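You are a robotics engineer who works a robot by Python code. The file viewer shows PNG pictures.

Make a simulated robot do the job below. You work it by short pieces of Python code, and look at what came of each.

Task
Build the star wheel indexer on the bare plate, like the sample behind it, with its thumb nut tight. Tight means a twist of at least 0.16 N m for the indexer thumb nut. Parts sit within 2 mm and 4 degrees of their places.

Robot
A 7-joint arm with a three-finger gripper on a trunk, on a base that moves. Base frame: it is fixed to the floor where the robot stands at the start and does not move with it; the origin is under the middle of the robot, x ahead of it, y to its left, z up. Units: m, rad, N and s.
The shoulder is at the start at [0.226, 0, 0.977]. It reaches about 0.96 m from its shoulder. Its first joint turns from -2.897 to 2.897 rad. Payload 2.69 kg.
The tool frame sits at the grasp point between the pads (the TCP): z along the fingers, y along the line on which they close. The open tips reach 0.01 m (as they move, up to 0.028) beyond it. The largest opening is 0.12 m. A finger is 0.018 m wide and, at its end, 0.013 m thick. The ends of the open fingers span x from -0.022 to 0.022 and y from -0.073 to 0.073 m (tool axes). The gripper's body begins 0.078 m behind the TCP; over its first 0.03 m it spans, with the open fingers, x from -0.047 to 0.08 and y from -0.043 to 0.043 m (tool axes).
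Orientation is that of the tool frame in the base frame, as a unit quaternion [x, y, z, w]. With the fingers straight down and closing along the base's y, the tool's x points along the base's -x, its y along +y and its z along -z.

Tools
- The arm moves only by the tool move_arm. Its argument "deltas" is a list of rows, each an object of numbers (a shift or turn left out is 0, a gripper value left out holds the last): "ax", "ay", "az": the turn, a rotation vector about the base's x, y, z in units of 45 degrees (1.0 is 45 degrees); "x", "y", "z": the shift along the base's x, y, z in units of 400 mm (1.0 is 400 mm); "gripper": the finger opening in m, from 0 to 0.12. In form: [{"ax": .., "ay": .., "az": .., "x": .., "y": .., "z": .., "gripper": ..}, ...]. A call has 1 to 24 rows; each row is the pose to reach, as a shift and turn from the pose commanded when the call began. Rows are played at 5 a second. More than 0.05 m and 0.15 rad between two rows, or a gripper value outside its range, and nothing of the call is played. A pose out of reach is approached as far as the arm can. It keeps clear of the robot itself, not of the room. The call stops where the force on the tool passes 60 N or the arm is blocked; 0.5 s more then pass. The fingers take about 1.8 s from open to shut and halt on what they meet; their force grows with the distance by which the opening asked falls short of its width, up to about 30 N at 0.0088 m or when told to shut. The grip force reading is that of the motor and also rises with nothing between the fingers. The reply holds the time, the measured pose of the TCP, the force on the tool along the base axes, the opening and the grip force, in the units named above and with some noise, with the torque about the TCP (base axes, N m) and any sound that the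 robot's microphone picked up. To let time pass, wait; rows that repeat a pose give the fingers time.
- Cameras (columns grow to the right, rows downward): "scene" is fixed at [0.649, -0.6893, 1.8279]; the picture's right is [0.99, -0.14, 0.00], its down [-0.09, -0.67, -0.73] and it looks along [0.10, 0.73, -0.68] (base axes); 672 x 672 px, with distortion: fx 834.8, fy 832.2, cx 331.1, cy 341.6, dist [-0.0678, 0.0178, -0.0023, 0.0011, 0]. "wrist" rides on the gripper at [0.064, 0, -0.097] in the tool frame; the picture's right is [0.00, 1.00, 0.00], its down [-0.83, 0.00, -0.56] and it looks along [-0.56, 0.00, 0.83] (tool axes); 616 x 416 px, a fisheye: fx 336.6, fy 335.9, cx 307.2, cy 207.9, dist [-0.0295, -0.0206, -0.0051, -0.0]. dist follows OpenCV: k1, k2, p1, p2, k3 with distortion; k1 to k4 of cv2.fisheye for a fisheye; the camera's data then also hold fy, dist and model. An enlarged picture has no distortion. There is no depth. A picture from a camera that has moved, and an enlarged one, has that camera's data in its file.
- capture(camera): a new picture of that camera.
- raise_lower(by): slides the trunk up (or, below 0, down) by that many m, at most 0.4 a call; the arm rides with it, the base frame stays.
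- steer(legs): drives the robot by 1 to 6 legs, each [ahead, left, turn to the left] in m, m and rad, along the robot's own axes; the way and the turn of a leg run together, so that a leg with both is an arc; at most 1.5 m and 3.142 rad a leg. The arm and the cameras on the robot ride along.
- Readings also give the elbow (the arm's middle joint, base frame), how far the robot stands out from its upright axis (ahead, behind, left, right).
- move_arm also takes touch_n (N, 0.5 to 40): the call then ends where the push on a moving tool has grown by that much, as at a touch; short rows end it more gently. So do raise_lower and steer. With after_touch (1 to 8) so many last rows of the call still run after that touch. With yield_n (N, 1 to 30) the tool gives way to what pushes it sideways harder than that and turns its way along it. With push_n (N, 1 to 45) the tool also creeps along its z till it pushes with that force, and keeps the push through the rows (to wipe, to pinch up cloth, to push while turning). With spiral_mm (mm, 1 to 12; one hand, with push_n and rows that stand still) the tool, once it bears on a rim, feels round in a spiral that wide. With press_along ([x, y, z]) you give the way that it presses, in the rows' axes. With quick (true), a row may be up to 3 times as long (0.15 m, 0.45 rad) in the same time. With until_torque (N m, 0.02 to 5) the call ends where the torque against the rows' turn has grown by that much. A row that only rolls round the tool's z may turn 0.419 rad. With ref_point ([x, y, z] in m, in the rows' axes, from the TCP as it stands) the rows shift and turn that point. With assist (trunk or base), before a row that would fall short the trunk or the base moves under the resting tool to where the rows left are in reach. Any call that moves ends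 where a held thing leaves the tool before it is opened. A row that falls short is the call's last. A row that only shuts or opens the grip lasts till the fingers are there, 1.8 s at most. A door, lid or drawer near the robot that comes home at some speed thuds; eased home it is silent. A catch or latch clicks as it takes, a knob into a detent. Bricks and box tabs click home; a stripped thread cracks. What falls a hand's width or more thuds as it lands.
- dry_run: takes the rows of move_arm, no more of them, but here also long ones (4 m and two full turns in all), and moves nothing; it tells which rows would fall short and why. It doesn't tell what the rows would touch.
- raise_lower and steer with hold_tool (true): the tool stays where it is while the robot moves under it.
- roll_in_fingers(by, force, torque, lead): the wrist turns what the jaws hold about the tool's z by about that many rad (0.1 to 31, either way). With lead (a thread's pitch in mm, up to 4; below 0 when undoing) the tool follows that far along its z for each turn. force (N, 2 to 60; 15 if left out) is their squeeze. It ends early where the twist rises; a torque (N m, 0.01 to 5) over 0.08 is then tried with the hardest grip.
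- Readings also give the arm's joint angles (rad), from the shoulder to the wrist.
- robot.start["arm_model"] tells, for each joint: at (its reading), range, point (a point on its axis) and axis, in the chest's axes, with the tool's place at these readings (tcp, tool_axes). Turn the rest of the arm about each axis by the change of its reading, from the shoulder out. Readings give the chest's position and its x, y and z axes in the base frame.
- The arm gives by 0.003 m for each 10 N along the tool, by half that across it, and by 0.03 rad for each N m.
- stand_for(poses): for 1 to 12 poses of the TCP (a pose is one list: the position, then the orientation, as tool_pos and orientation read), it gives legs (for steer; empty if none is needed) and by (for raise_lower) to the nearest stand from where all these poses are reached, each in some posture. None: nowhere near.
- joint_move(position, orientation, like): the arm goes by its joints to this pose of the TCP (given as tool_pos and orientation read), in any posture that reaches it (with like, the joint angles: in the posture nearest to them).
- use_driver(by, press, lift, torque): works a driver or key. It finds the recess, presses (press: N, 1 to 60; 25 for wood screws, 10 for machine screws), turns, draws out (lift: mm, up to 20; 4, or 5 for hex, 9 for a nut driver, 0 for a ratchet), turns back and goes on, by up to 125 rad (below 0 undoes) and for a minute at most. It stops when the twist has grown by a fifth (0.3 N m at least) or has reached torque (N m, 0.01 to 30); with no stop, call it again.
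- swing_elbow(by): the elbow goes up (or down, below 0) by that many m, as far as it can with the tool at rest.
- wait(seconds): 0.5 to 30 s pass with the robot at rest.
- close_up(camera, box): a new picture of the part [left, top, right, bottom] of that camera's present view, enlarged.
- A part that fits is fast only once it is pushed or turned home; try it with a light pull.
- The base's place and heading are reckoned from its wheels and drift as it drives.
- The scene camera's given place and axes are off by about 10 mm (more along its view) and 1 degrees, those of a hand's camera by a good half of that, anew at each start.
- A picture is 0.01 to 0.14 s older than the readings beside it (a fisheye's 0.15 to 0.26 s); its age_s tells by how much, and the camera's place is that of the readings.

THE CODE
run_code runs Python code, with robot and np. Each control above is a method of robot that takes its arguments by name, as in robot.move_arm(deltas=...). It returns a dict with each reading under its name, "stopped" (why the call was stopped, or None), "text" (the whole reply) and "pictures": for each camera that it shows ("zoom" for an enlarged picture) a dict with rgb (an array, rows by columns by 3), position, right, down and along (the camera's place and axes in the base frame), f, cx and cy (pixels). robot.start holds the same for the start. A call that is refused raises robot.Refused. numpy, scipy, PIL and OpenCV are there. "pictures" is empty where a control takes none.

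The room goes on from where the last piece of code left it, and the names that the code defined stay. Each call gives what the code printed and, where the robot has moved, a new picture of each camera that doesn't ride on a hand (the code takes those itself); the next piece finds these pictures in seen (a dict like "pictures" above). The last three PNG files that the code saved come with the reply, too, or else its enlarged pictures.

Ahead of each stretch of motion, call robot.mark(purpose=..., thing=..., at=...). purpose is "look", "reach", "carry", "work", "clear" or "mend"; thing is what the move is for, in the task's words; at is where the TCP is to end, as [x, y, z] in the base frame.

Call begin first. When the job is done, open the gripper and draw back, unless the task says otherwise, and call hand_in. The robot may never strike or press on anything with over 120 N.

Request:
begin()

```text
The code runs in /workdir/runs/start0.
clock: 0.0
tool_pos: [0.5696, 0.0706, 1.0455]
orientation: [0.001, 1.0, 0.0, 0.0]
force: [0.3, -0.6, 0.2]
moment: [0.01, 0.01, 0.01]
gripper_width: 0.12
grip_force: 0.1
joint angles: [-1.323, 1.981, 0.967, 1.944, 0.932, 1.918, 2.276]
elbow: [0.3307, 0.3083, 1.1397]
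trunk travel left (down, up): [-0.554, 0.06]
robot x, y, heading: [0.0024, 0.0041, -0.001]
stands out: [0.621, 0.306, 0.379, 0.306]
chest position: [0.1257, -0.0006, 0.9759]
chest axes: [[1.0, 0.0, 0.0], [0.0, 1.0, 0.0], [0.0, 0.0, 1.0]]
at 0 s; pictures: scene
```

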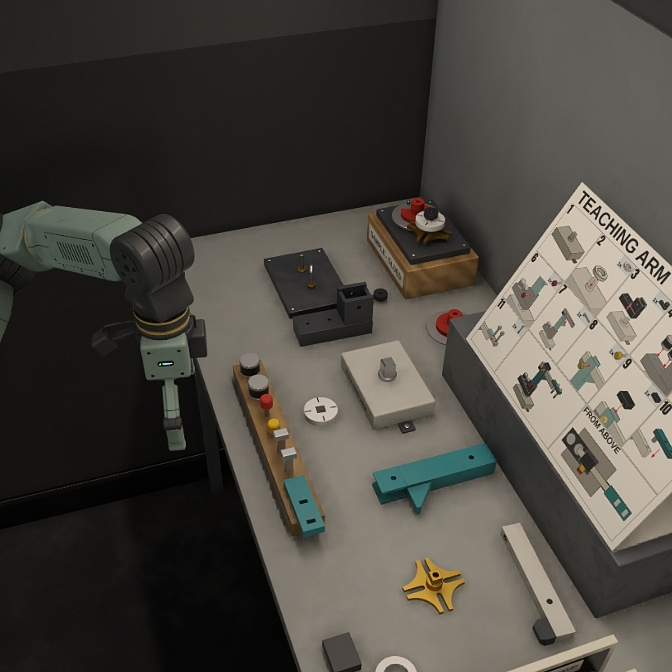

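```python
print(robot.start.keys())
print({k:v for k,v in robot.start.items() if k not in('pictures',)})
from PIL import Image
def save(p,name):
    Image.fromarray(p['rgb']).save(name)
r=robot.close_up(camera='scene',box=[360,180,490,310]);save(r['pictures']['zoom'],'a.png')
print({k:v for k,v in r['pictures']['zoom'].items() if k!='rgb'}, r['pictures']['zoom']['rgb'].shape)
r=robot.close_up(camera='scene',box=[255,230,395,370]);save(r['pictures']['zoom'],'b.png')
r=robot.capture(camera='wrist');save(r['pictures']['wrist'],'c.png')
print({k:v for k,v in r['pictures']['wrist'].items() if k!='rgb'})
```

```text
dict_keys(['stopped', 'text', 'clock', 'tool_pos', 'orientation', 'force', 'moment', 'gripper_width', 'grip_force', 'joint angles', 'elbow', 'trunk travel left (down, up)', 'robot x, y, heading', 'stands out', 'chest position', 'chest axes', 'pictures', 'arm_model'])
{'stopped': None, 'text': 'clock: 0.0\ntool_pos: [0.5696, 0.0706, 1.0455]\norientation: [0.001, 1.0, 0.0, 0.0]\nforce: [0.3, -0.6, 0.2]\nmoment: [0.01, 0.01, 0.01]\ngripper_width: 0.12\ngrip_force: 0.1\njoint angles: [-1.323, 1.981, 0.967, 1.944, 0.932, 1.918, 2.276]\nelbow: [0.3307, 0.3083, 1.1397]\ntrunk travel left (down, up): [-0.554, 0.06]\nrobot x, y, heading: [0.0024, 0.0041, -0.001]\nstands out: [0.621, 0.306, 0.379, 0.306]\nchest position: [0.1257, -0.0006, 0.9759]\nchest axes: [[1.0, 0.0, 0.0], [0.0, 1.0, 0.0], [0.0, 0.0, 1.0]]', 'clock': 0.0, 'tool_pos': [0.5696, 0.0706, 1.0455], 'orientation': [0.001, 1.0, 0.0, 0.0], 'force': [0.3, -0.6, 0.2], 'moment': [0.01, 0.01, 0.01], 'gripper_width': 0.12, 'grip_force': 0.1, 'joint angles': [-1.323, 1.981, 0.967, 1.944, 0.932, 1.918, 2.276], 'elbow': [0.3307, 0.3083, 1.1397], 'trunk travel left (down, up)': [-0.554, 0.06], 'robot x, y, heading': [0.0024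, 0.0041, -0.001], 'stands out': [0.621, 0.306, 0.379, 0.306], 'chest position': [0.1257, -0.0006, 0.9759], 'chest axes': [[1.0, 0.0, 0.0], [0.0, 1.0, 0.0], [0.0, 0.0, 1.0]], 'arm_model': {'at': [-1.32261, 1.98025, 0.96656, 1.94342, 0.93201, 1.91794, 2.27591], 'range': [[-2.86234, 2.86234], [-1.15192, 2.16421], [-2.56563, 2.56563], [0.03491, 2.56563], [-2.86234, 2.86234], [-2.00713, 2.00713], [-3.00197, 3.00197]], 'point': [[0.1, 0.0, 0.1], [0.1, 0.0, 0.0], [0.1243, 0.096, 0.043], [0.2073, 0.3052, 0.1617], [0.2944, 0.2465, 0.2207], [0.4436, 0.0712, 0.304], [0.4436, 0.0712, 0.234]], 'axis': [[0.0, 0.0, -1.0], [0.9694, -0.2457, 0.0], [0.2253, 0.8892, 0.3982], [0.6312, 0.1781, -0.7549], [0.6092, -0.7163, 0.3404], [0.7618, 0.6479, -0.0001], [0.0001, -0.0002, -1.0]], 'slides': [False, False, False, False, False, False, False], 'tcp': [0.4436, 0.0711, 0.0686], 'tool_axes': [[-1.0, 0.0004, -0.0001], [0.0004, 1.0, -0.0002], [0.0001, -0.0002, -1.0]]}}
{'position': array([ 0.649 , -0.6893,  1.8279]), 'right': array([ 0.9903, -0.1389,  0.    ]), 'down': array([-0.0942, -0.6716, -0.7349]), 'along': array([ 0.1021,  0.7278, -0.6782]), 'f': 4285.4, 'cx': -147.5, 'cy': 834.5, 'age_s': 0.112} (672, 672, 3)
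{'position': array([0.5057, 0.07  , 1.1418]), 'right': array([-0.0034,  1.    , -0.0018]), 'down': array([0.8312, 0.0038, 0.5559]), 'along': array([ 5.560e-01,  5.000e-04, -8.312e-01]), 'f': 336.6, 'cx': 307.2, 'cy': 207.9, 'fy': 335.9, 'dist': array([-0.0295, -0.0206, -0.0051, -0.    ]), 'model': 'fisheye', 'age_s': 0.209}
at 0 s; pictures: a.png, b.png, c.png
```

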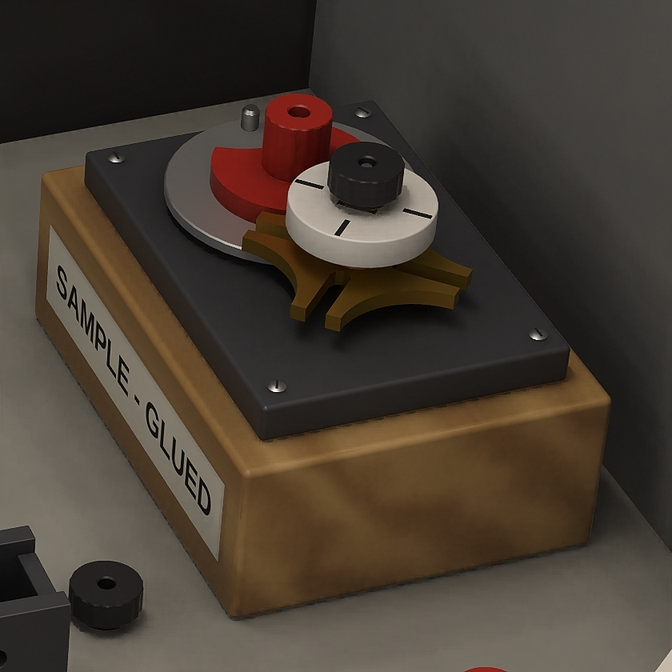

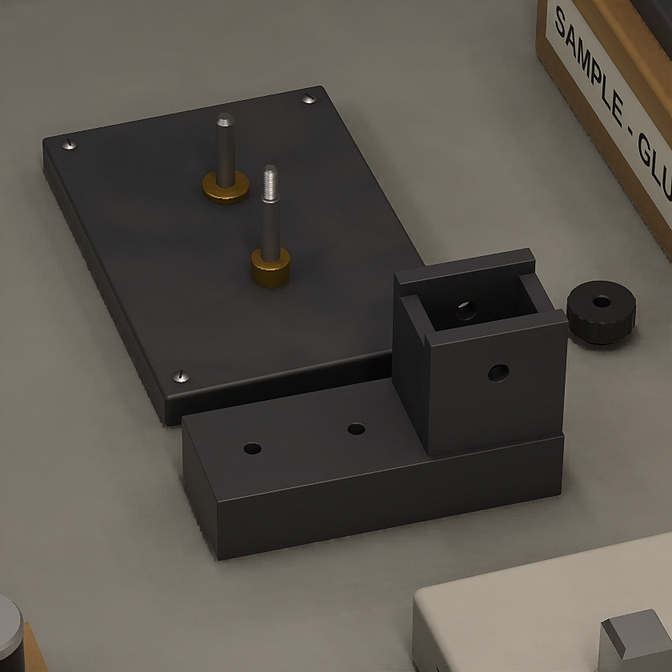

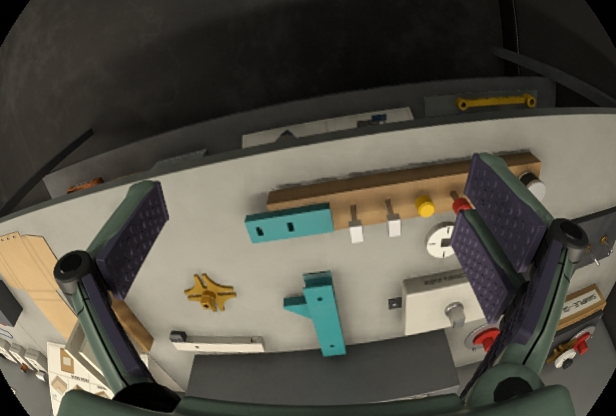

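```python
Z={}
def cu(name,box,cam='scene'):
    r=robot.close_up(camera=cam,box=box);p=r['pictures']['zoom'];Z[name]=p;save(p,name+'.png');return p
cu('star',[395,545,475,625]);cu('dial',[291,380,351,440]);cu('driver',[415,295,485,365])
```

```text
at 0 s; pictures: star.png, dial.png, driver.png
```

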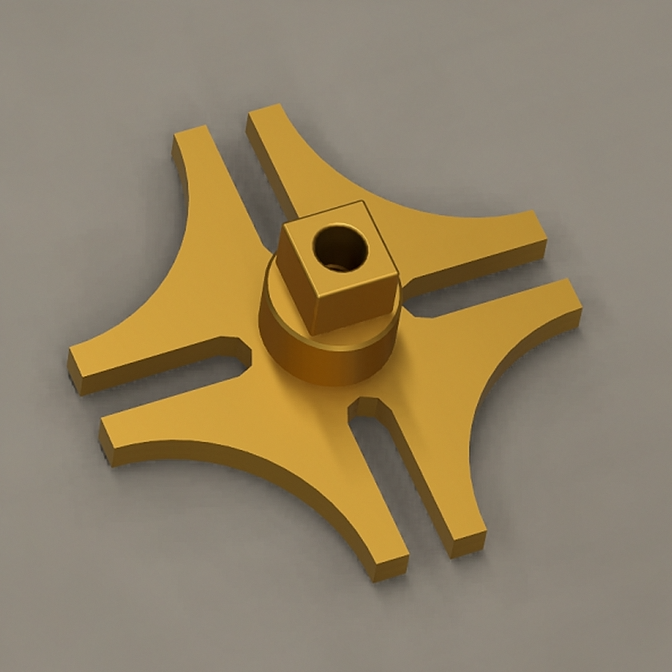

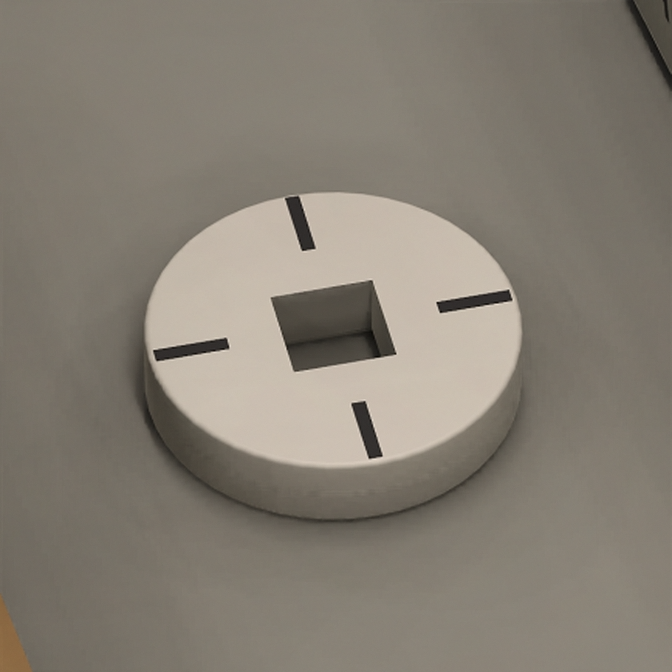

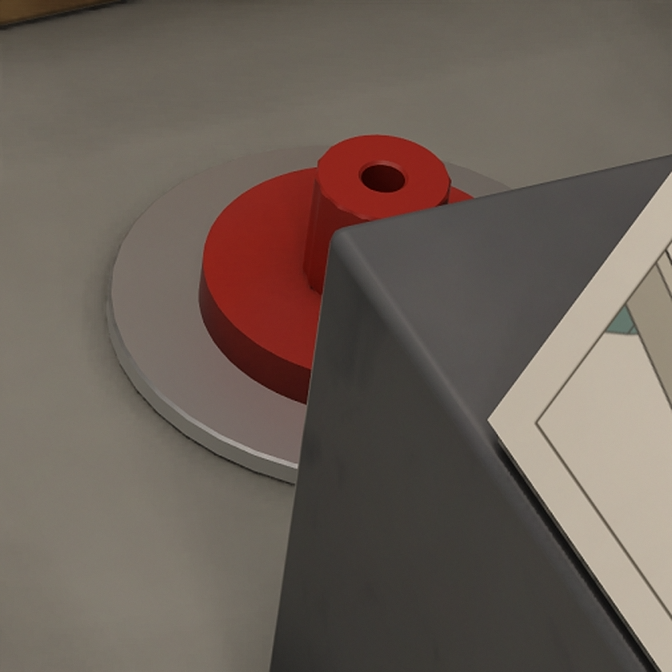

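```python
cu('sample',[385,185,460,260]);cu('posts',[280,243,335,298]);cu('nut',[360,275,400,315])
```

```text
at 0 s; pictures: sample.png, posts.png, nut.png
```

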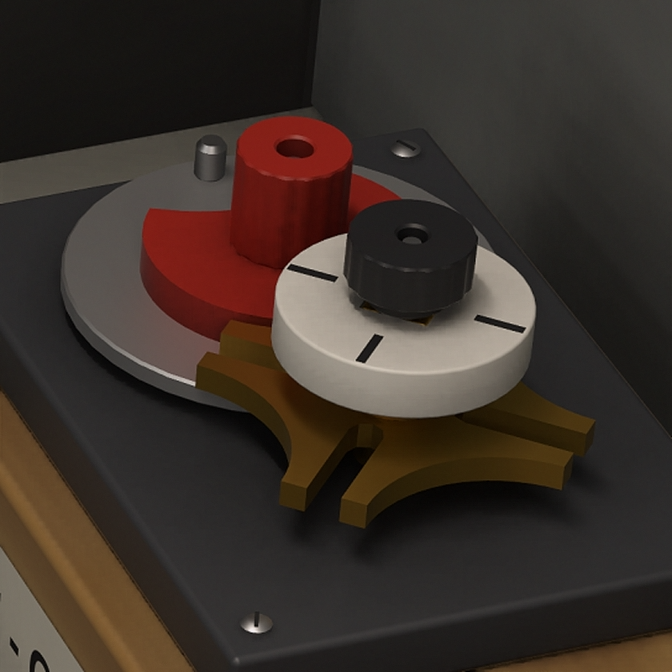

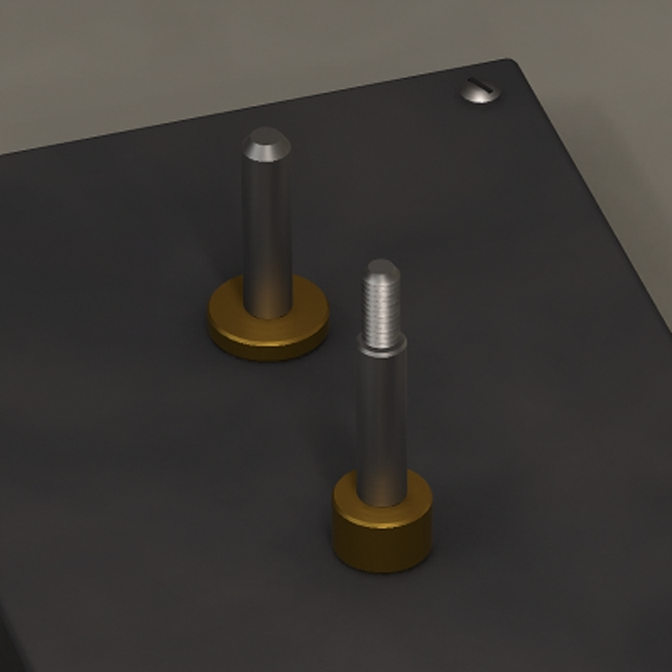

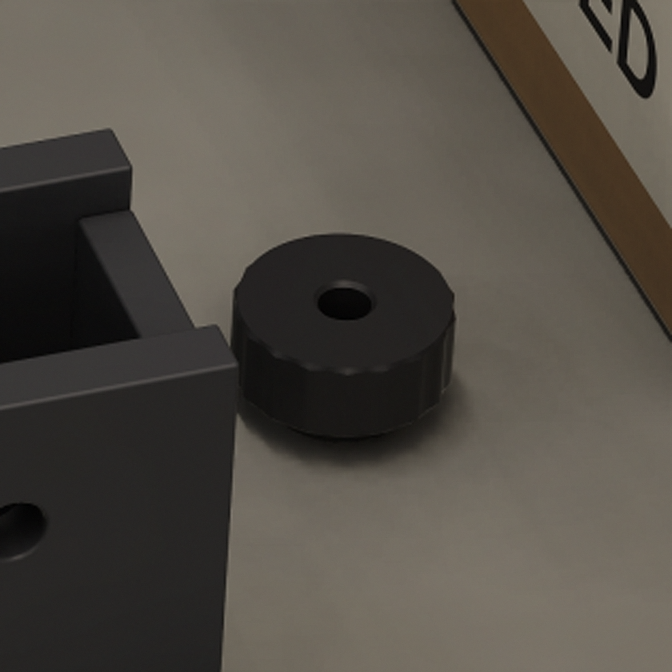

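```python
cu('a',[300,572,460,672]);cu('b',[460,180,672,560]);cu('c',[210,330,450,570])
```

```text
at 0 s; pictures: a.png, b.png, c.png
```

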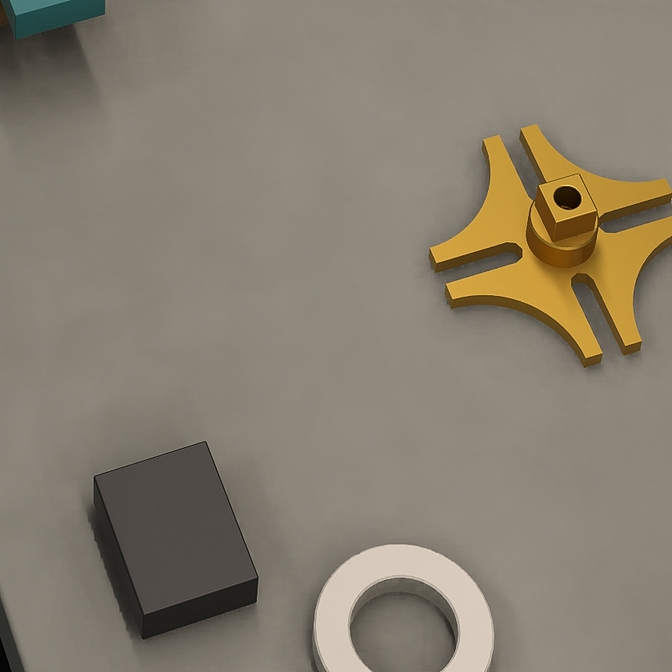

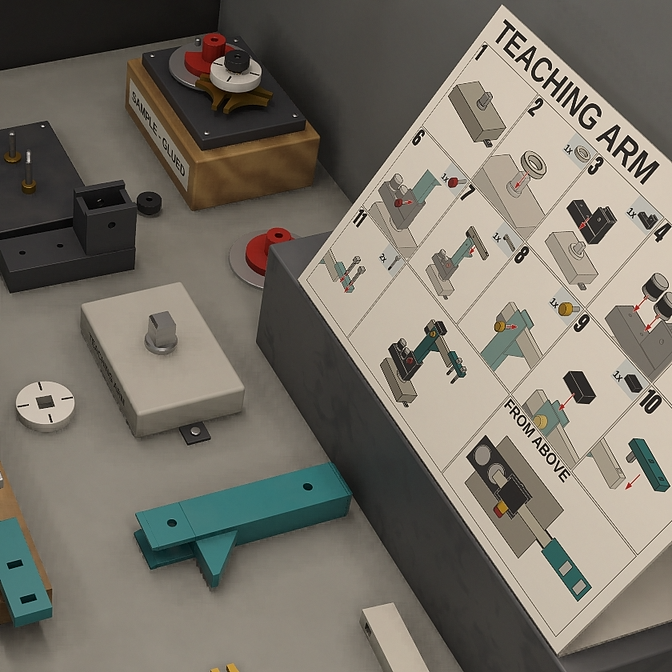

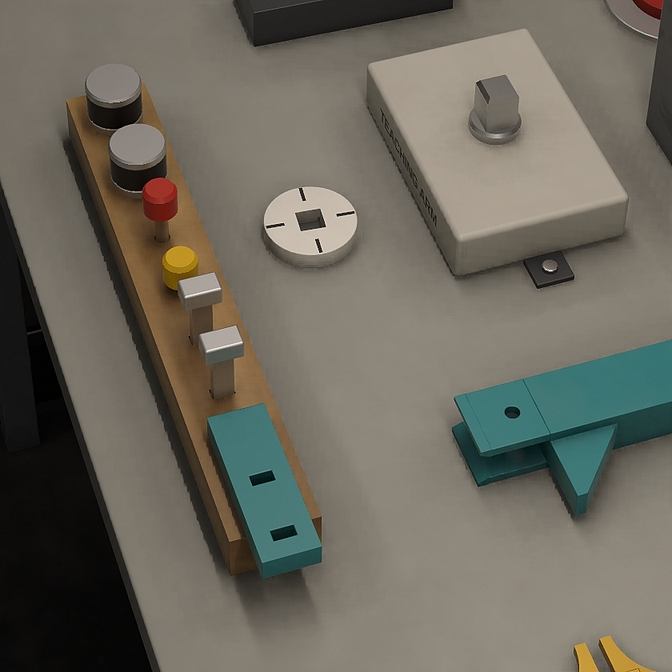

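```python
import cv2
from scipy.spatial.transform import Rotation as Rot
np.set_printoptions(precision=4,suppress=True,linewidth=160)
def Rc(p): return np.array([p['right'],p['down'],p['along']]).T
def ray(p,u,v):
    K=np.array([[p['f'],0,p['cx']],[0,p.get('fy',p['f']),p['cy']],[0,0,1.]])
    pt=np.array([[[u,v]]],float)
    if 'dist' in p and p['dist'] is not None:
        if p.get('model')=='fisheye': x=cv2.fisheye.undistortPoints(pt,K,np.array(p['dist'],float))[0,0]
        else: x=cv2.undistortPoints(pt,K,np.array(p['dist'],float))[0,0]
    else: x=np.array([(u-K[0,2])/K[0,0],(v-K[1,2])/K[1,1]])
    d=Rc(p)@np.array([x[0],x[1],1.]);return np.array(p['position'],float),d/np.linalg.norm(d)
def proj(p,X):
    X=np.atleast_2d(np.array(X,float));c=(X-p['position'])@Rc(p)
    K=np.array([[p['f'],0,p['cx']],[0,p.get('fy',p['f']),p['cy']],[0,0,1.]])
    if 'dist' in p and p['dist'] is not None:
        if p.get('model')=='fisheye': return cv2.fisheye.projectPoints(c[None],np.zeros(3),np.zeros(3),K,np.array(p['dist'],float))[0][0]
        return cv2.projectPoints(c,np.zeros(3),np.zeros(3),K,np.array(p['dist'],float))[0][:,0]
    return c[:,:2]/c[:,2:]*[K[0,0],K[1,1]]+K[:2,2]
def onz(p,u,v,z):
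    o,d=ray(p,u,v);return o+d*(z-o[2])/d[2]
def tri(obs):
    A=np.zeros((3,3));b=np.zeros(3);R=[]
    for p,u,v in obs:
        o,d=ray(p,u,v);M=np.eye(3)-np.outer(d,d);A+=M;b+=M@o;R.append((o,M))
    X=np.linalg.solve(A,b);return X,[round(float(np.linalg.norm(M@(X-o))),4) for o,M in R]
S0=robot.start['pictures']['scene']
W0=robot.capture(camera='wrist')['pictures']['wrist']
cu('wstar',[175,255,245,325],'wrist');cu('wdial',[405,205,475,275],'wrist');cu('wposts',[546,200,616,300],'wrist')
print({k:v for k,v in Z['wstar'].items() if k!='rgb'},Z['wstar']['rgb'].shape)
```

```text
{'position': array([0.5057, 0.07  , 1.1418]), 'right': array([-0.0034,  1.    , -0.0018]), 'down': array([0.8312, 0.0038, 0.5559]), 'along': array([ 0.556 ,  0.0005, -0.8312]), 'f': 2297.9, 'cx': 1028.5, 'cy': -303.6, 'age_s': 0.209} (616, 616, 3)
at 0 s; pictures: wstar.png, wdial.png, wposts.png
```

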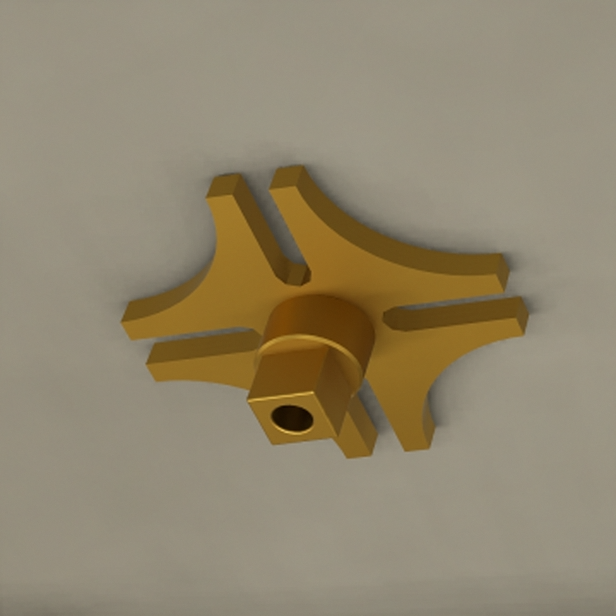

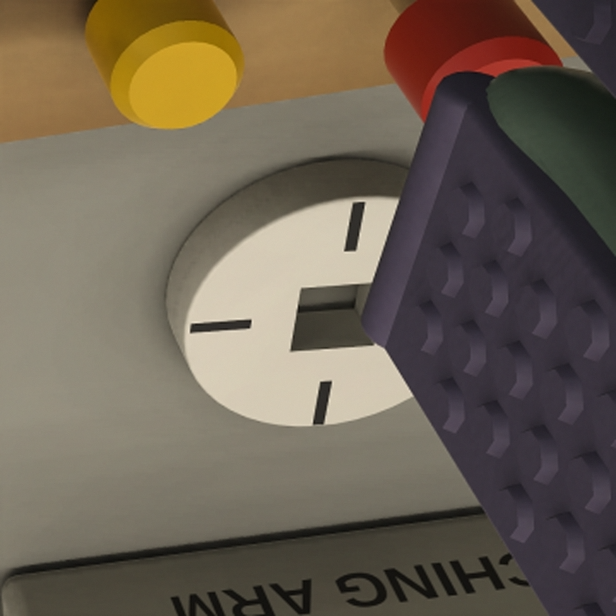

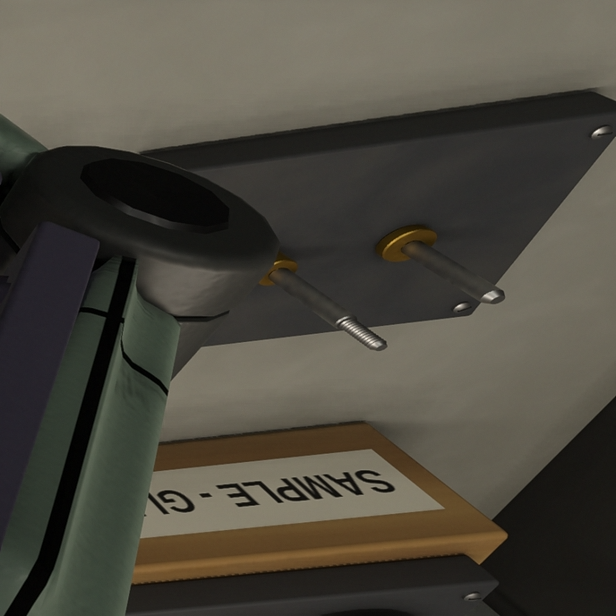

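```python
print('star top',tri([(Z['star'],340,248),(Z['wstar'],292,418)]))
print('dial mark -y inner',tri([(Z['dial'],359,403),(Z['wdial'],251,324)]))
print('dial mark -x inner',tri([(Z['dial'],228,344),(Z['wdial'],350,250)]))
print('dial mark +x inner',tri([(Z['dial'],438,307),(Z['wdial'],325,382)]))
print('post1 top',tri([(Z['posts'],266,135),(Z['wposts'],499,297)]))
print('post2 top',tri([(Z['posts'],381,266),(Z['wposts'],382,345)]))
print('screw',tri([(Z['posts'],480,88),(Z['wposts'],462,308)]))
cu('wdriver',[455,310,515,370],'wrist');cu('wsample',[540,315,606,381],'wrist');cu('wstand',[170,290,480,416],'wrist')
```

```text
star top (array([ 0.8853, -0.0885,  0.8249]), [0.0126, 0.0126])
dial mark -y inner (array([0.7671, 0.2285, 0.8218]), [0.0104, 0.0104])
dial mark -x inner (array([0.7491, 0.241 , 0.8235]), [0.0102, 0.0102])
dial mark +x inner (array([0.7805, 0.2447, 0.8227]), [0.01, 0.01])
post1 top (array([0.7703, 0.5899, 0.8749]), [0.0033, 0.0033])
post2 top (array([0.7822, 0.5369, 0.8887]), [0.0037, 0.0037])
screw (array([0.8105, 0.6441, 0.8411]), [0.004, 0.004])
at 0 s; pictures: wdriver.png, wsample.png, wstand.png
```

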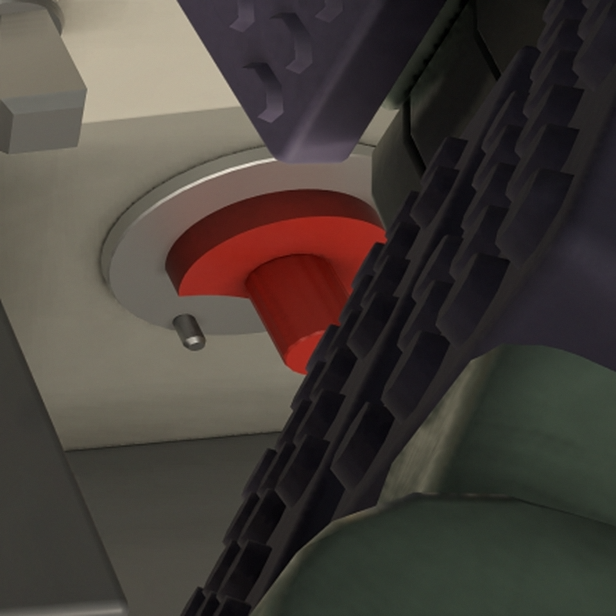

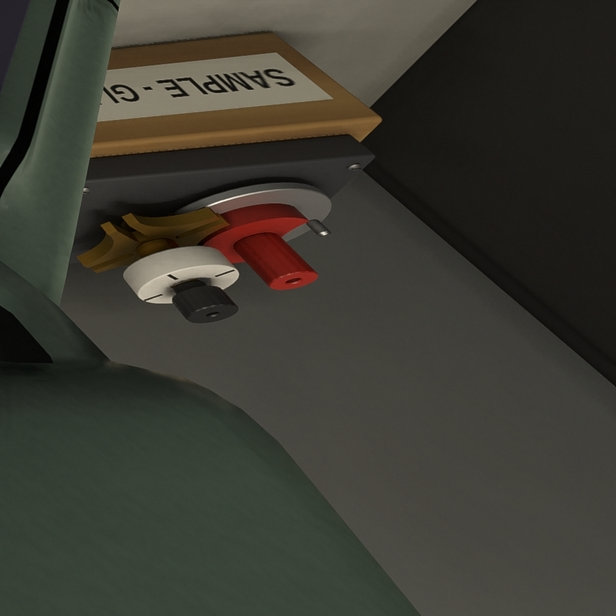

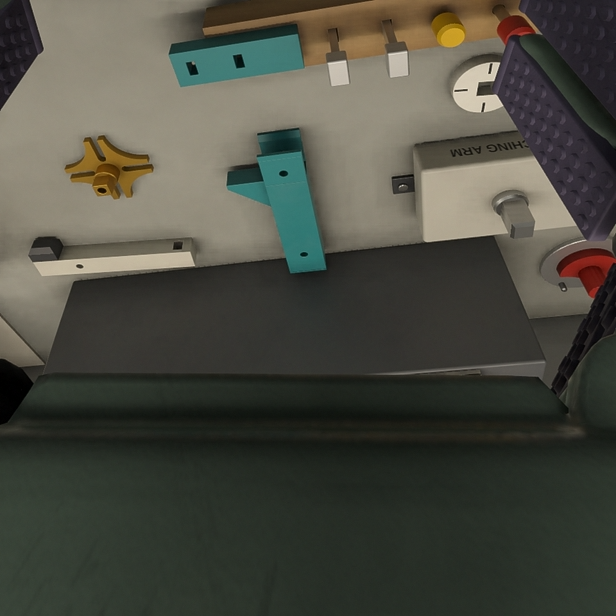

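```python
cu('sgrip',[85,300,245,460]);cu('sfing',[145,395,205,455]);cu('wfing',[40,100,600,416],'wrist')
```

```text
at 0 s; pictures: sgrip.png, sfing.png, wfing.png
```

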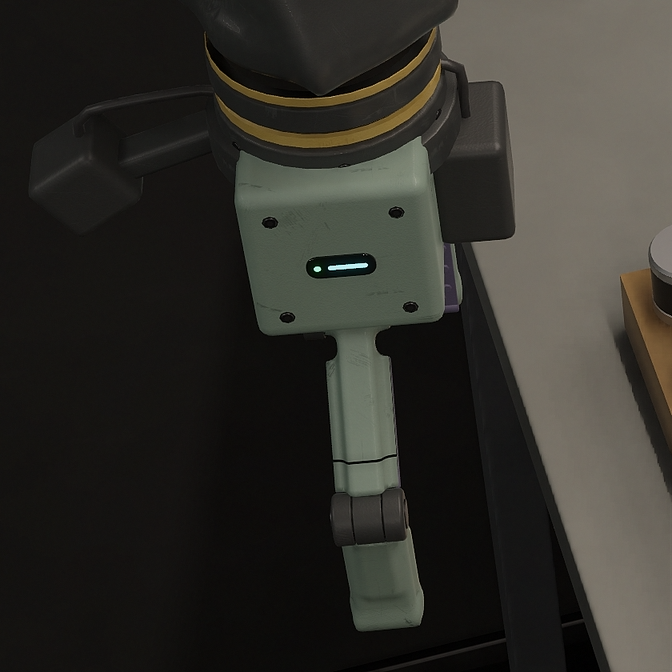

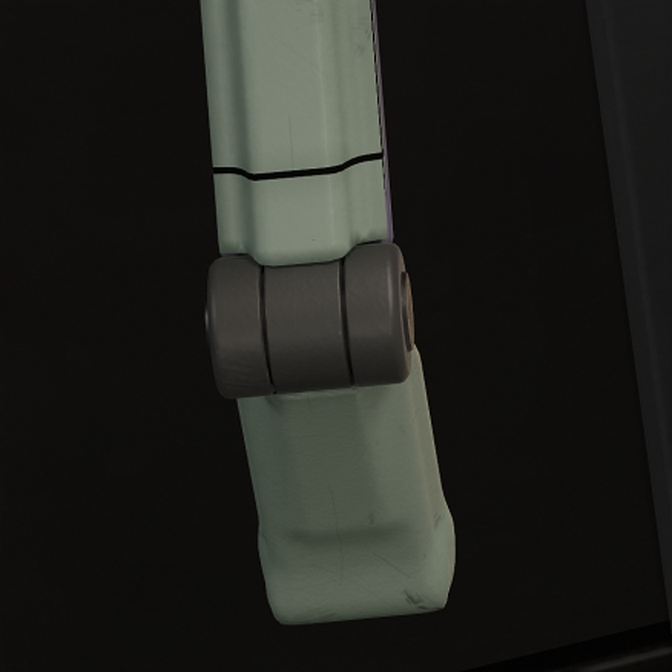

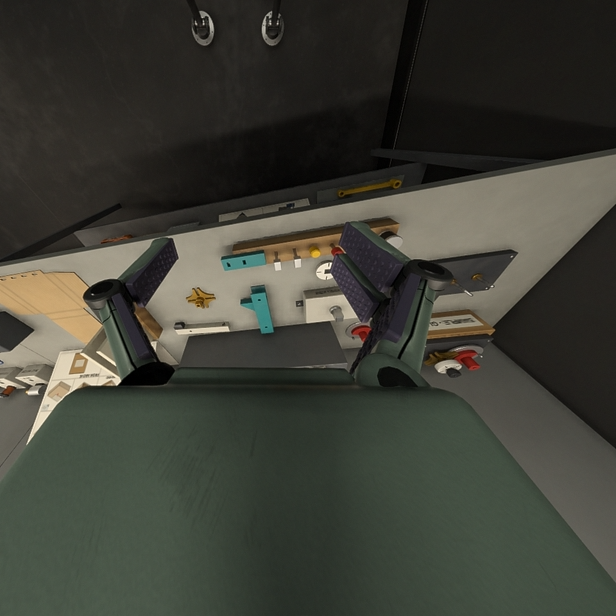

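```python
cu('steal',[365,415,505,555]);cu('wteal',[270,265,370,365],'wrist');cu('sbar',[480,520,610,650])
```

```text
at 0 s; pictures: steal.png, wteal.png, sbar.png
```

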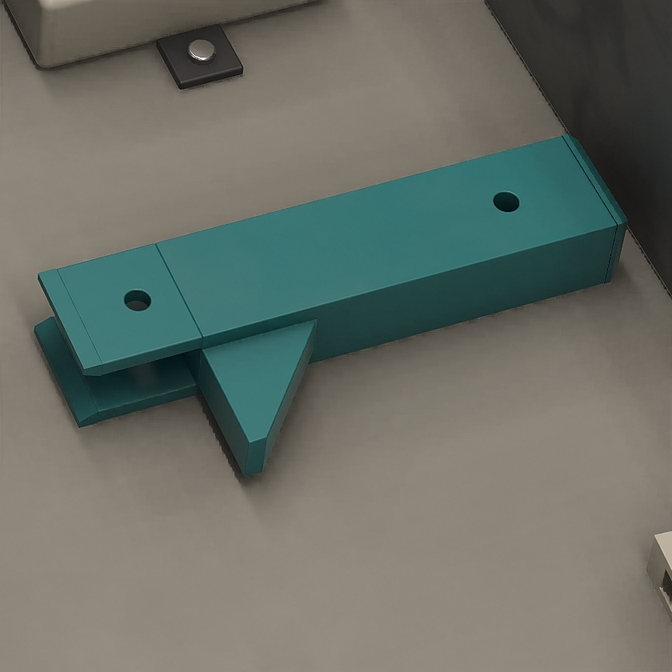

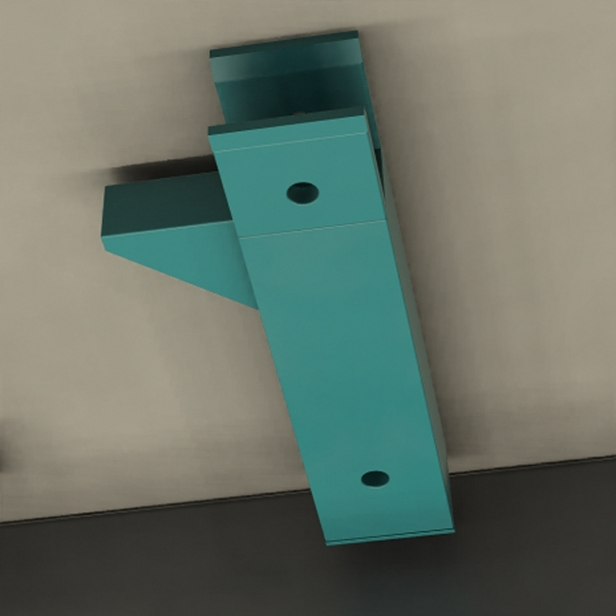

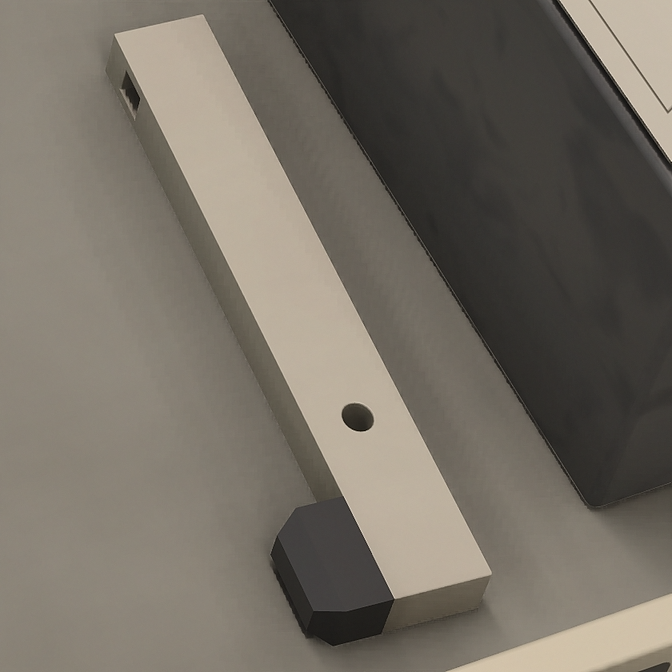

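```python
cu('wbar',[165,290,270,395],'wrist');cu('steal2',[270,470,340,540]);cu('wteal2',[240,175,340,275],'wrist')
```

```text
at 0 s; pictures: wbar.png, steal2.png, wteal2.png
```

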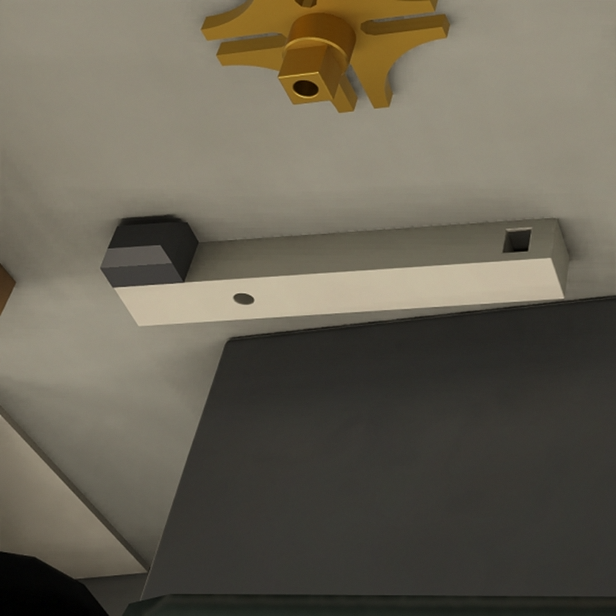

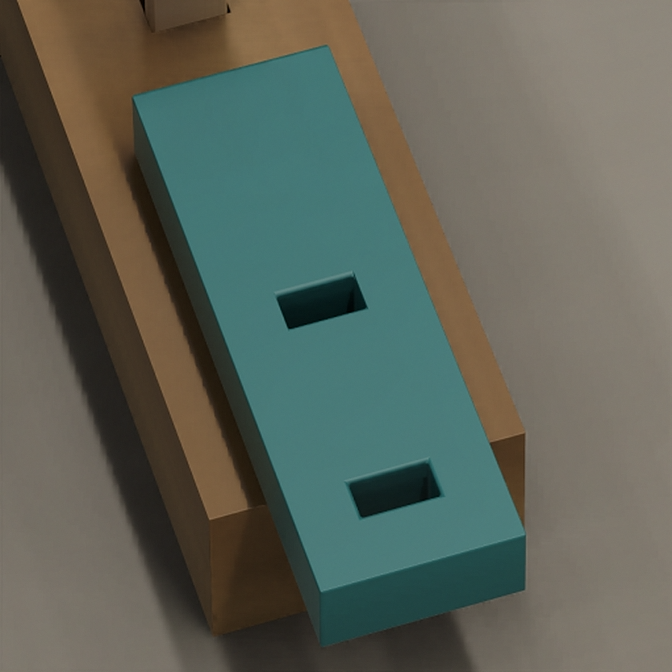

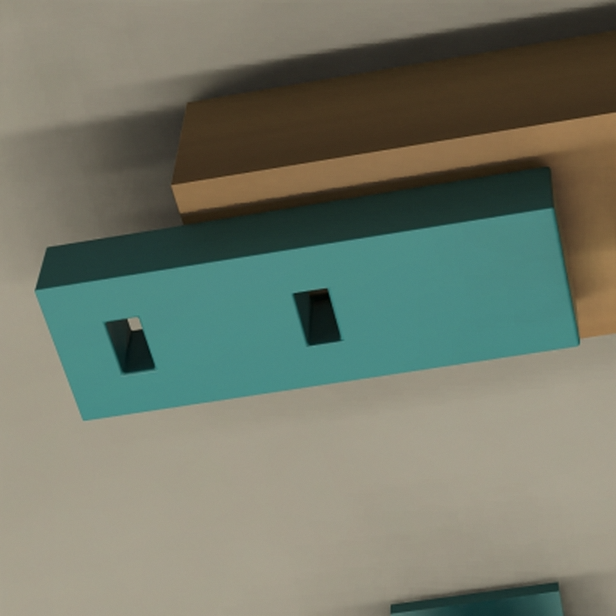

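```python
from scipy.optimize import least_squares
# META[name]=(cam, station, base epoch)
META={}
for k in Z: META[k]=('wrist',0,0) if k.startswith('w') else ('scene',None,None)
OBS=[] # (point, pic, u, v)
def ob(pt,*a):
    for i in range(0,len(a),3): OBS.append((pt,a[i],a[i+1],a[i+2]))
ob('star_top','star',340,248,'wstar',292,418)
ob('dial_my','dial',359,403,'wdial',251,324)
ob('dial_mx','dial',228,344,'wdial',350.5,250.5)
ob('dial_px','dial',438,307,'wdial',325,382)
ob('p1top','posts',266,135,'wposts',499,297)
ob('p2top','posts',381,266,'wposts',382,345)
ob('scr_pp','posts',480,88,'wposts',462,308)
ob('teal_h1','steal',137,300,'wteal',302.5,192.5)
ob('teal_h2','steal',506,201.5,'wteal',375,478.5)
ob('bar_h','sbar',357.5,417,'wbar',243.5,298.5)
ob('bar_c1','sbar',114,34,'wbar',550,258)
ob('bar_c2','sbar',204,15,'wbar',565,298)
ob('bar_c3','sbar',491,573,'wbar',139,325.5)
ob('t2_c1','steal2',133,97,'wteal2',554,208)
ob('t2_c2','steal2',329,46,'wteal2',579,345)
ob('t2_c3','steal2',525,535,'wteal2',83,420)
ob('t2_c4','steal2',322,591,'wteal2',36,290)
ob('wood_t','steal2',210,519,'wteal2',172,185)
ob('wood_b','steal2',214,635,'wteal2',188,102)
ob('s_knob','sample',294.5,147,'wsample',293,281)
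ob('s_nut','sample',413,233,'wsample',212,314)
ob('s_pin','sample',211,140,'wsample',325,232)
SAMEZ=[['dial_my','dial_mx','dial_px'],['teal_h1','teal_h2'],['bar_h','bar_c1','bar_c2','bar_c3'],['t2_c1','t2_c2','t2_c3','t2_c4']]
VERT=[('wood_t','wood_b')]
CAL=dict(scene=np.zeros(6),wrist=np.zeros(6),base={},st={})
REF=[0]  # base epoch whose frame is the truth
def corr(name,C=None):
    C=C or CAL
    p=dict(Z[name]);cam,st,ep=META[name]
    d=C[cam];R=Rc(p);U,_,Vt=np.linalg.svd(R);R=U@Vt
    pos=p['position']+R@d[:3];R=R@Rot.from_rotvec(d[3:]).as_matrix()
    if cam=='wrist':
        if st in C['st']:
            e=C['st'][st];pos=pos+e[:3];R=Rot.from_rotvec(e[3:]).as_matrix()@R
        if ep in C['base']:
            b=C['base'][ep];Rb=Rot.from_rotvec([0,0,b[2]]).as_matrix();pos=Rb@pos+[b[0],b[1],0];R=Rb@R
    p['position']=pos;p['right'],p['down'],p['along']=R.T;return p
P={}
def BA(verbose=True,sp=0.0003,sr=0.0008,extra=None):
    from collections import Counter
    cnt=Counter(o[0] for o in OBS);pts=[k for k in cnt if cnt[k]>=2]
    obs=[o for o in OBS if o[0] in pts]
    pics=sorted({o[1] for o in obs})
    sts=sorted({META[k][1] for k in pics if META[k][0]=='wrist'})
    eps=sorted({META[k][2] for k in pics if META[k][0]=='wrist'}-{REF[0]})
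    X0=[tri([(corr(o[1]),o[2],o[3]) for o in obs if o[0]==k])[0] for k in pts]
    x0=np.concatenate([CAL['scene'],CAL['wrist'],np.zeros(3*len(eps)),np.zeros(6*len(sts)),np.ravel(X0)])
    def un(x):
        C=dict(scene=x[:6],wrist=x[6:12],base={},st={});i=12
        for e in eps: C['base'][e]=x[i:i+3];i+=3
        for s in sts: C['st'][s]=x[i:i+6];i+=6
        return C,dict(zip(pts,x[i:].reshape(-1,3)))
    grp={k:[o for o in obs if o[1]==k] for k in pics}
    def f(x,det=False):
        C,Q=un(x);r=[];D=[]
        for k in pics:
            e=proj(corr(k,C),[Q[o[0]] for o in grp[k]])-np.array([o[2:] for o in grp[k]]);r.append(e.ravel()/1.0)
            if det: D+=[(o[0],k,ee) for o,ee in zip(grp[k],e)]
        if det: return D
        r.append(C['scene']/[.01,.01,.02,.017,.017,.017]);r.append(C['wrist']/[.005,.005,.008,.01,.01,.01])
        for e in eps: r.append(C['base'][e]/[.01,.01,.02])
        for s in sts: r.append(C['st'][s]/([sp]*3+[sr]*3))
        for g in SAMEZ:
            g=[k for k in g if k in Q]
            if len(g)>1: z=np.array([Q[k][2] for k in g]);r.append((z-z.mean())/.0002)
        for a,b in VERT:
            if a in Q and b in Q: r.append((Q[a]-Q[b])[:2]/.0002)
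        if extra: r.append(np.ravel(extra(C,Q)))
        return np.concatenate(r)
    s=least_squares(f,x0,x_scale=0.001,loss='soft_l1',f_scale=2.)
    C,Q=un(s.x);CAL.update(C);P.update(Q)
    cov=np.linalg.pinv(s.jac.T@s.jac);sd=np.sqrt(np.diag(cov));Cs,Qs=un(sd)
    if verbose:
        print('cost',s.cost,'n',len(s.fun)-len(x0));print('scene',C['scene'],Cs['scene']);print('wrist',C['wrist'],Cs['wrist']);print('base',C['base'])
        for k in pts: print(k,Q[k],Qs[k])
        print('large',[(a,b,e.round(1)) for a,b,e in f(s.x,True) if np.linalg.norm(e)>2])
BA()
```

```text
cost 5.063484808868595 n 37
scene [ 0.007  -0.0008  0.0072  0.0101  0.0077 -0.0085] [0.0079 0.0059 0.0193 0.0028 0.0062 0.0061]
wrist [-0.0002 -0.0013 -0.0028 -0.001  -0.005   0.0031] [0.0048 0.0048 0.007  0.0036 0.0049 0.0067]
base {}
star_top [ 0.8963 -0.0865  0.8285] [0.0091 0.0062 0.0096]
dial_my [0.7851 0.2428 0.8113] [0.0081 0.0067 0.0099]
dial_mx [0.7674 0.2571 0.8113] [0.008  0.0068 0.0099]
dial_px [0.7994 0.2603 0.8114] [0.0084 0.0069 0.0099]
p1top [0.7956 0.6405 0.8516] [0.0099 0.0132 0.0095]
p2top [0.8071 0.5808 0.8685] [0.0098 0.0121 0.0092]
scr_pp [0.8378 0.6964 0.817 ] [0.0107 0.0142 0.0101]
teal_h1 [0.8712 0.0863 0.8287] [0.0089 0.0056 0.0097]
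teal_h2 [0.9989 0.1107 0.8287] [0.011  0.0063 0.0097]
bar_h [ 1.043  -0.1417  0.8162] [0.0115 0.0074 0.0099]
bar_c1 [ 1.0137 -0.0137  0.8163] [0.0111 0.0063 0.0099]
bar_c2 [ 1.0419 -0.0103  0.8162] [0.0116 0.0065 0.0099]
bar_c3 [ 1.0627 -0.1896  0.8162] [0.0118 0.008  0.0099]
t2_c1 [0.706  0.093  0.8427] [0.0068 0.0052 0.0094]
t2_c2 [0.7374 0.099  0.8427] [0.0071 0.0053 0.0094]
t2_c3 [0.7557 0.0037 0.8428] [0.0072 0.0052 0.0094]
t2_c4 [ 0.7246 -0.0021  0.8427] [0.0068 0.0051 0.0094]
wood_t [0.7103 0.0226 0.8289] [0.0067 0.0051 0.0096]
wood_b [0.7103 0.0226 0.7988] [0.0067 0.0051 0.01  ]
s_knob [1.0319 0.6828 0.9284] [0.0134 0.0141 0.0086]
s_nut [1.0439 0.6245 0.9427] [0.0133 0.0131 0.0084]
s_pin [1.0248 0.7286 0.9016] [0.0135 0.0149 0.009 ]
large []
at 0 s; pictures: none, as the robot has not moved
```

```python
Z['S0']=S0;META['S0']=('scene',None,None);Z['W0']=W0;META['W0']=('wrist',0,0)
s=corr('S0');T=0.799
print('table edge',onz(s,196,355,T),onz(s,298,670,T),onz(s,195,237,T),onz(s,420,200,T))
d=corr('driver')
print('driver disc left, bottom',onz(d,110,290,T+.004))
for z in (.83,.835,.84): print('knob top',onz(d,382.5,176,z),np.linalg.norm(onz(d,317,178,z)-onz(d,450,178,z)))
print('pin top',onz(corr('wdriver'),195,345,T+.016),'pin base',onz(corr('wdriver'),184,321,T+.004))
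print('stand bottom corner',onz(s,443,376,T),onz(corr('wstand'),497,238,T), onz(corr('sbar'),592,509,T),onz(corr('wbar'),228,338,T))
print('stand top corner',tri([(d,338,232),(corr('wdriver'),125,608)]))
print('nut',onz(corr('nut'),345,300,T+.015),np.linalg.norm(onz(corr('nut'),233,305,T+.015)-onz(corr('nut'),455,305,T+.015)))
# poster: bottom-left corner (467,341), top-left (582,183)
for z in (.9,.91,.92): print('poster BL',onz(s,467,341,z),'BR',onz(s,612,549,z))
for z in (1.05,1.1,1.12,1.15,1.2): print('poster TL',onz(s,582,183,z))
print('turret', onz(s,373,333,T),onz(s,300,346,T),[onz(s,372,294,z) for z in (.86,.87)],[onz(s,365,282,z) for z in (.86,.87)])
print('sample box',onz(s,405,299,T),onz(s,474,285,T),onz(s,367,241,T))
print('teach base',onz(s,376,429,T),onz(s,434,414,T),onz(s,386,360,.865))
print('wall',onz(s,500,296,T),onz(s,478,271,T))
```

```text
table edge [0.5799 0.4309 0.799 ] [ 0.6957 -0.1838  0.799 ] [0.5849 0.8015 0.799 ] [1.0919 0.8851 0.799 ]
driver disc left, bottom [1.0082 0.4543 0.803 ]
knob top [1.0589 0.4505 0.83  ] 0.025814742749702944
knob top [1.0569 0.4448 0.835 ] 0.025684843748469226
knob top [1.0548 0.439  0.84  ] 0.025554944747235284
pin top [1.0923 0.425  0.815 ] pin base [1.0994 0.4296 0.803 ]
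stand bottom corner [1.0081 0.3216 0.799 ] [1.0133 0.3309 0.799 ] [ 1.1032 -0.1671  0.799 ] [ 1.102 -0.166  0.799]
stand top corner (array([1.0077, 0.3245, 0.9282]), [0.0001, 0.0001])
nut [0.9378 0.5474 0.814 ] 0.027943349212505283
poster BL [1.0328 0.2984 0.9   ] BR [ 1.1177 -0.1244  0.9   ]
poster BL [1.0287 0.2878 0.91  ] BR [ 1.1127 -0.1304  0.91  ]
poster BL [1.0247 0.2771 0.92  ] BR [ 1.1077 -0.1365  0.92  ]
poster TL [1.285 0.522 1.05 ]
poster TL [1.2444 0.444  1.1   ]
poster TL [1.2281 0.4128 1.12  ]
poster TL [1.2038 0.366  1.15  ]
poster TL [1.1632 0.288  1.2   ]
turret [0.9061 0.4498 0.799 ] [0.768  0.4313 0.799 ] [array([0.9085, 0.4894, 0.86  ]), array([0.9059, 0.4772, 0.87  ])] [array([0.9018, 0.5264, 0.86  ]), array([0.8992, 0.5138, 0.87  ])]
sample box [0.9855 0.5404 0.799 ] [1.131  0.5666 0.799 ] [0.9453 0.7415 0.799 ]
teach base [0.8691 0.2139 0.799 ] [0.9716 0.2345 0.799 ] [0.8997 0.3066 0.865 ]
wall [1.1727 0.5263 0.799 ] [1.1513 0.6104 0.799 ]
at 0 s; pictures: none, as the robot has not moved
```

```python
R0=Rot.from_quat([0,1,0,0])
def ori(psi): return Rot.from_euler('z',psi,degrees=True)*R0
def pose(p,psi): return list(map(float,p))+list(map(float,ori(psi).as_quat()))
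print('left wall',onz(s,0,520,0),onz(s,205,478,0),'leg',onz(s,217,492,0))
ps=[pose([1.056,.443,.85],-30),pose([1.056,.443,.98],-30),pose([.7956,.6405,.86],97),pose([.896,-.0865,.84],10),pose([.783,.259,.83],10),pose([.938,.547,.83],10),pose([.807,.581,.95],55)]
print(robot.stand_for(poses=ps))
AM=robot.start['arm_model']
def FK(q,chest):
    Rm=np.eye(3);t=np.zeros(3);pts=[]
    for i in range(7):
        a=np.array(AM['axis'][i]);a/=np.linalg.norm(a);p=np.array(AM['point'][i]);pts.append(Rm@p+t+chest)
        Ri=Rot.from_rotvec(a*(q[i]-AM['at'][i])).as_matrix();t=t+Rm@(p-Ri@p);Rm=Rm@Ri
    return Rm@np.array(AM['tcp'])+t+chest,Rm@np.array(AM['tool_axes']).T,pts
print(FK(robot.start['joint angles'],np.array(robot.start['chest position']))[0])
cu('a',[0,330,342,672])
```

```text
left wall [-0.0119  0.7189 -0.    ] [ 0.5337  0.7955 -0.    ] leg [0.5646 0.7428 0.    ]
{'stopped': None, 'text': 'legs: [[0.3, 0.3, 0.0]]\nby: 0.0', 'legs': [[0.3, 0.3, 0.0]], 'by': 0.0, 'pictures': {}}
[0.5692 0.0706 1.0444]
at 0 s; pictures: scene, a.png
```

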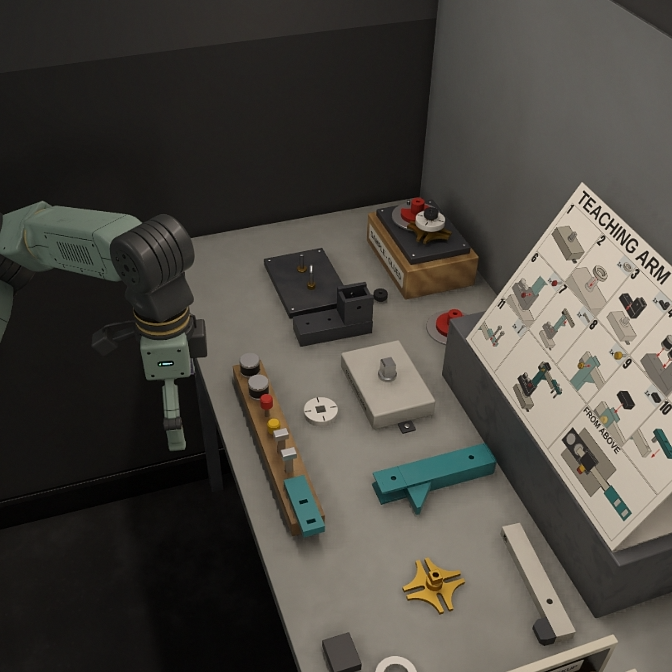

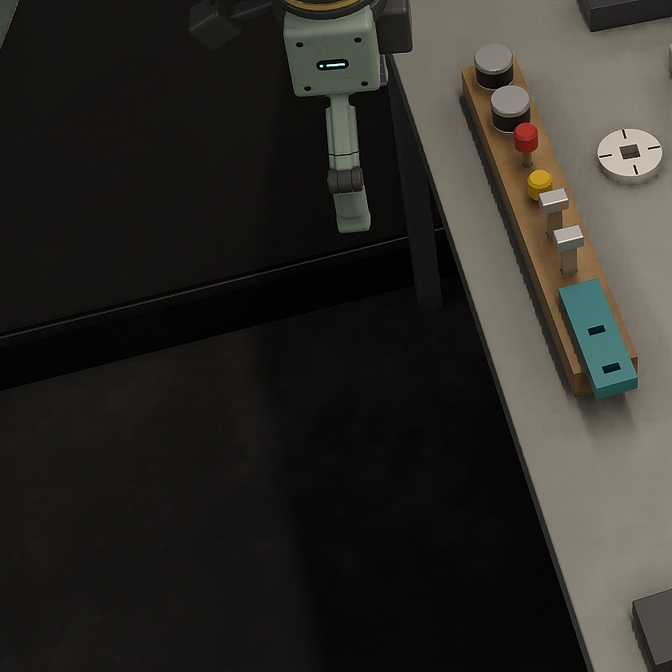

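```python
RNG=np.array(AM['range'])
def IK(p,psi,chest,q0):
    Rt=ori(psi).as_matrix()
    def f(q):
        t,Rm,_=FK(q,chest);return np.r_[(t-p)*100,Rot.from_matrix(Rt.T@Rm).as_rotvec()*30,(q-q0)*np.array([1,1,1,1,1,1,.01])*.05]
    s=least_squares(f,np.clip(q0,RNG[:,0]+.03,RNG[:,1]-.03),bounds=(RNG[:,0]+.02,RNG[:,1]-.02));return s.x,np.abs(s.fun[:6]).max(),FK(s.x,chest)[2][3]
ch=np.array([.1257+.24,.25,.9759]);q=np.array(robot.start['joint angles'])
for p,psi in [([1.056,.443,.98],-20),([1.056,.443,.85],-20),([.7956,.6405,.96],107),([.7956,.6405,.86],107),([.896,-.0865,.96],10),([.896,-.0865,.84],10),([.807,.581,.95],55),([.783,.259,.95],10),([.783,.259,.83],10),([.938,.547,.83],10)]:
    q,e,el=IK(np.array(p),psi,ch,q);print(p,psi,q.round(2),round(e,3),el.round(2))
```

```text
[1.056, 0.443, 0.98] -20 [-0.9   1.74  1.15  1.27  1.57  1.99  2.98] 3.587 [0.71 0.51 1.05]
[1.056, 0.443, 0.85] -20 [-0.98  1.65  1.39  1.39  1.57  1.74  2.98] 2.835 [0.69 0.53 1.01]
[0.7956, 0.6405, 0.96] 107 [-1.65  1.72  1.15  1.58  1.4   1.99  1.28] 0.0 [0.47 0.61 1.04]
[0.7956, 0.6405, 0.86] 107 [-1.7   1.58  1.27  1.71  1.52  1.87  1.26] 0.0 [0.45 0.61 0.99]
[0.896, -0.0865, 0.96] 10 [-0.09  1.84  1.29  1.44  1.33  1.88  1.54] 0.0 [0.81 0.25 1.08]
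[0.896, -0.0865, 0.84] 10 [-0.13  1.67  1.42  1.59  1.46  1.72  1.5 ] 0.0 [0.82 0.26 1.02]
[0.807, 0.581, 0.95] 55 [-1.62  1.69  1.12  1.73  1.37  1.99  2.  ] 0.0 [0.48 0.61 1.03]
[0.783, 0.259, 0.95] 10 [-1.18  1.77  1.01  2.23  1.06  1.87  1.78] 0.0 [0.63 0.56 1.06]
[0.783, 0.259, 0.83] 10 [-1.22  1.61  1.29  2.39  1.34  1.73  1.77] 0.0 [0.62 0.58 1.  ]
[0.938, 0.547, 0.83] 10 [-1.33  1.64  1.41  1.54  1.5   1.73  2.75] 0.0 [0.58 0.59 1.01]
at 0 s; pictures: none, as the robot has not moved
```

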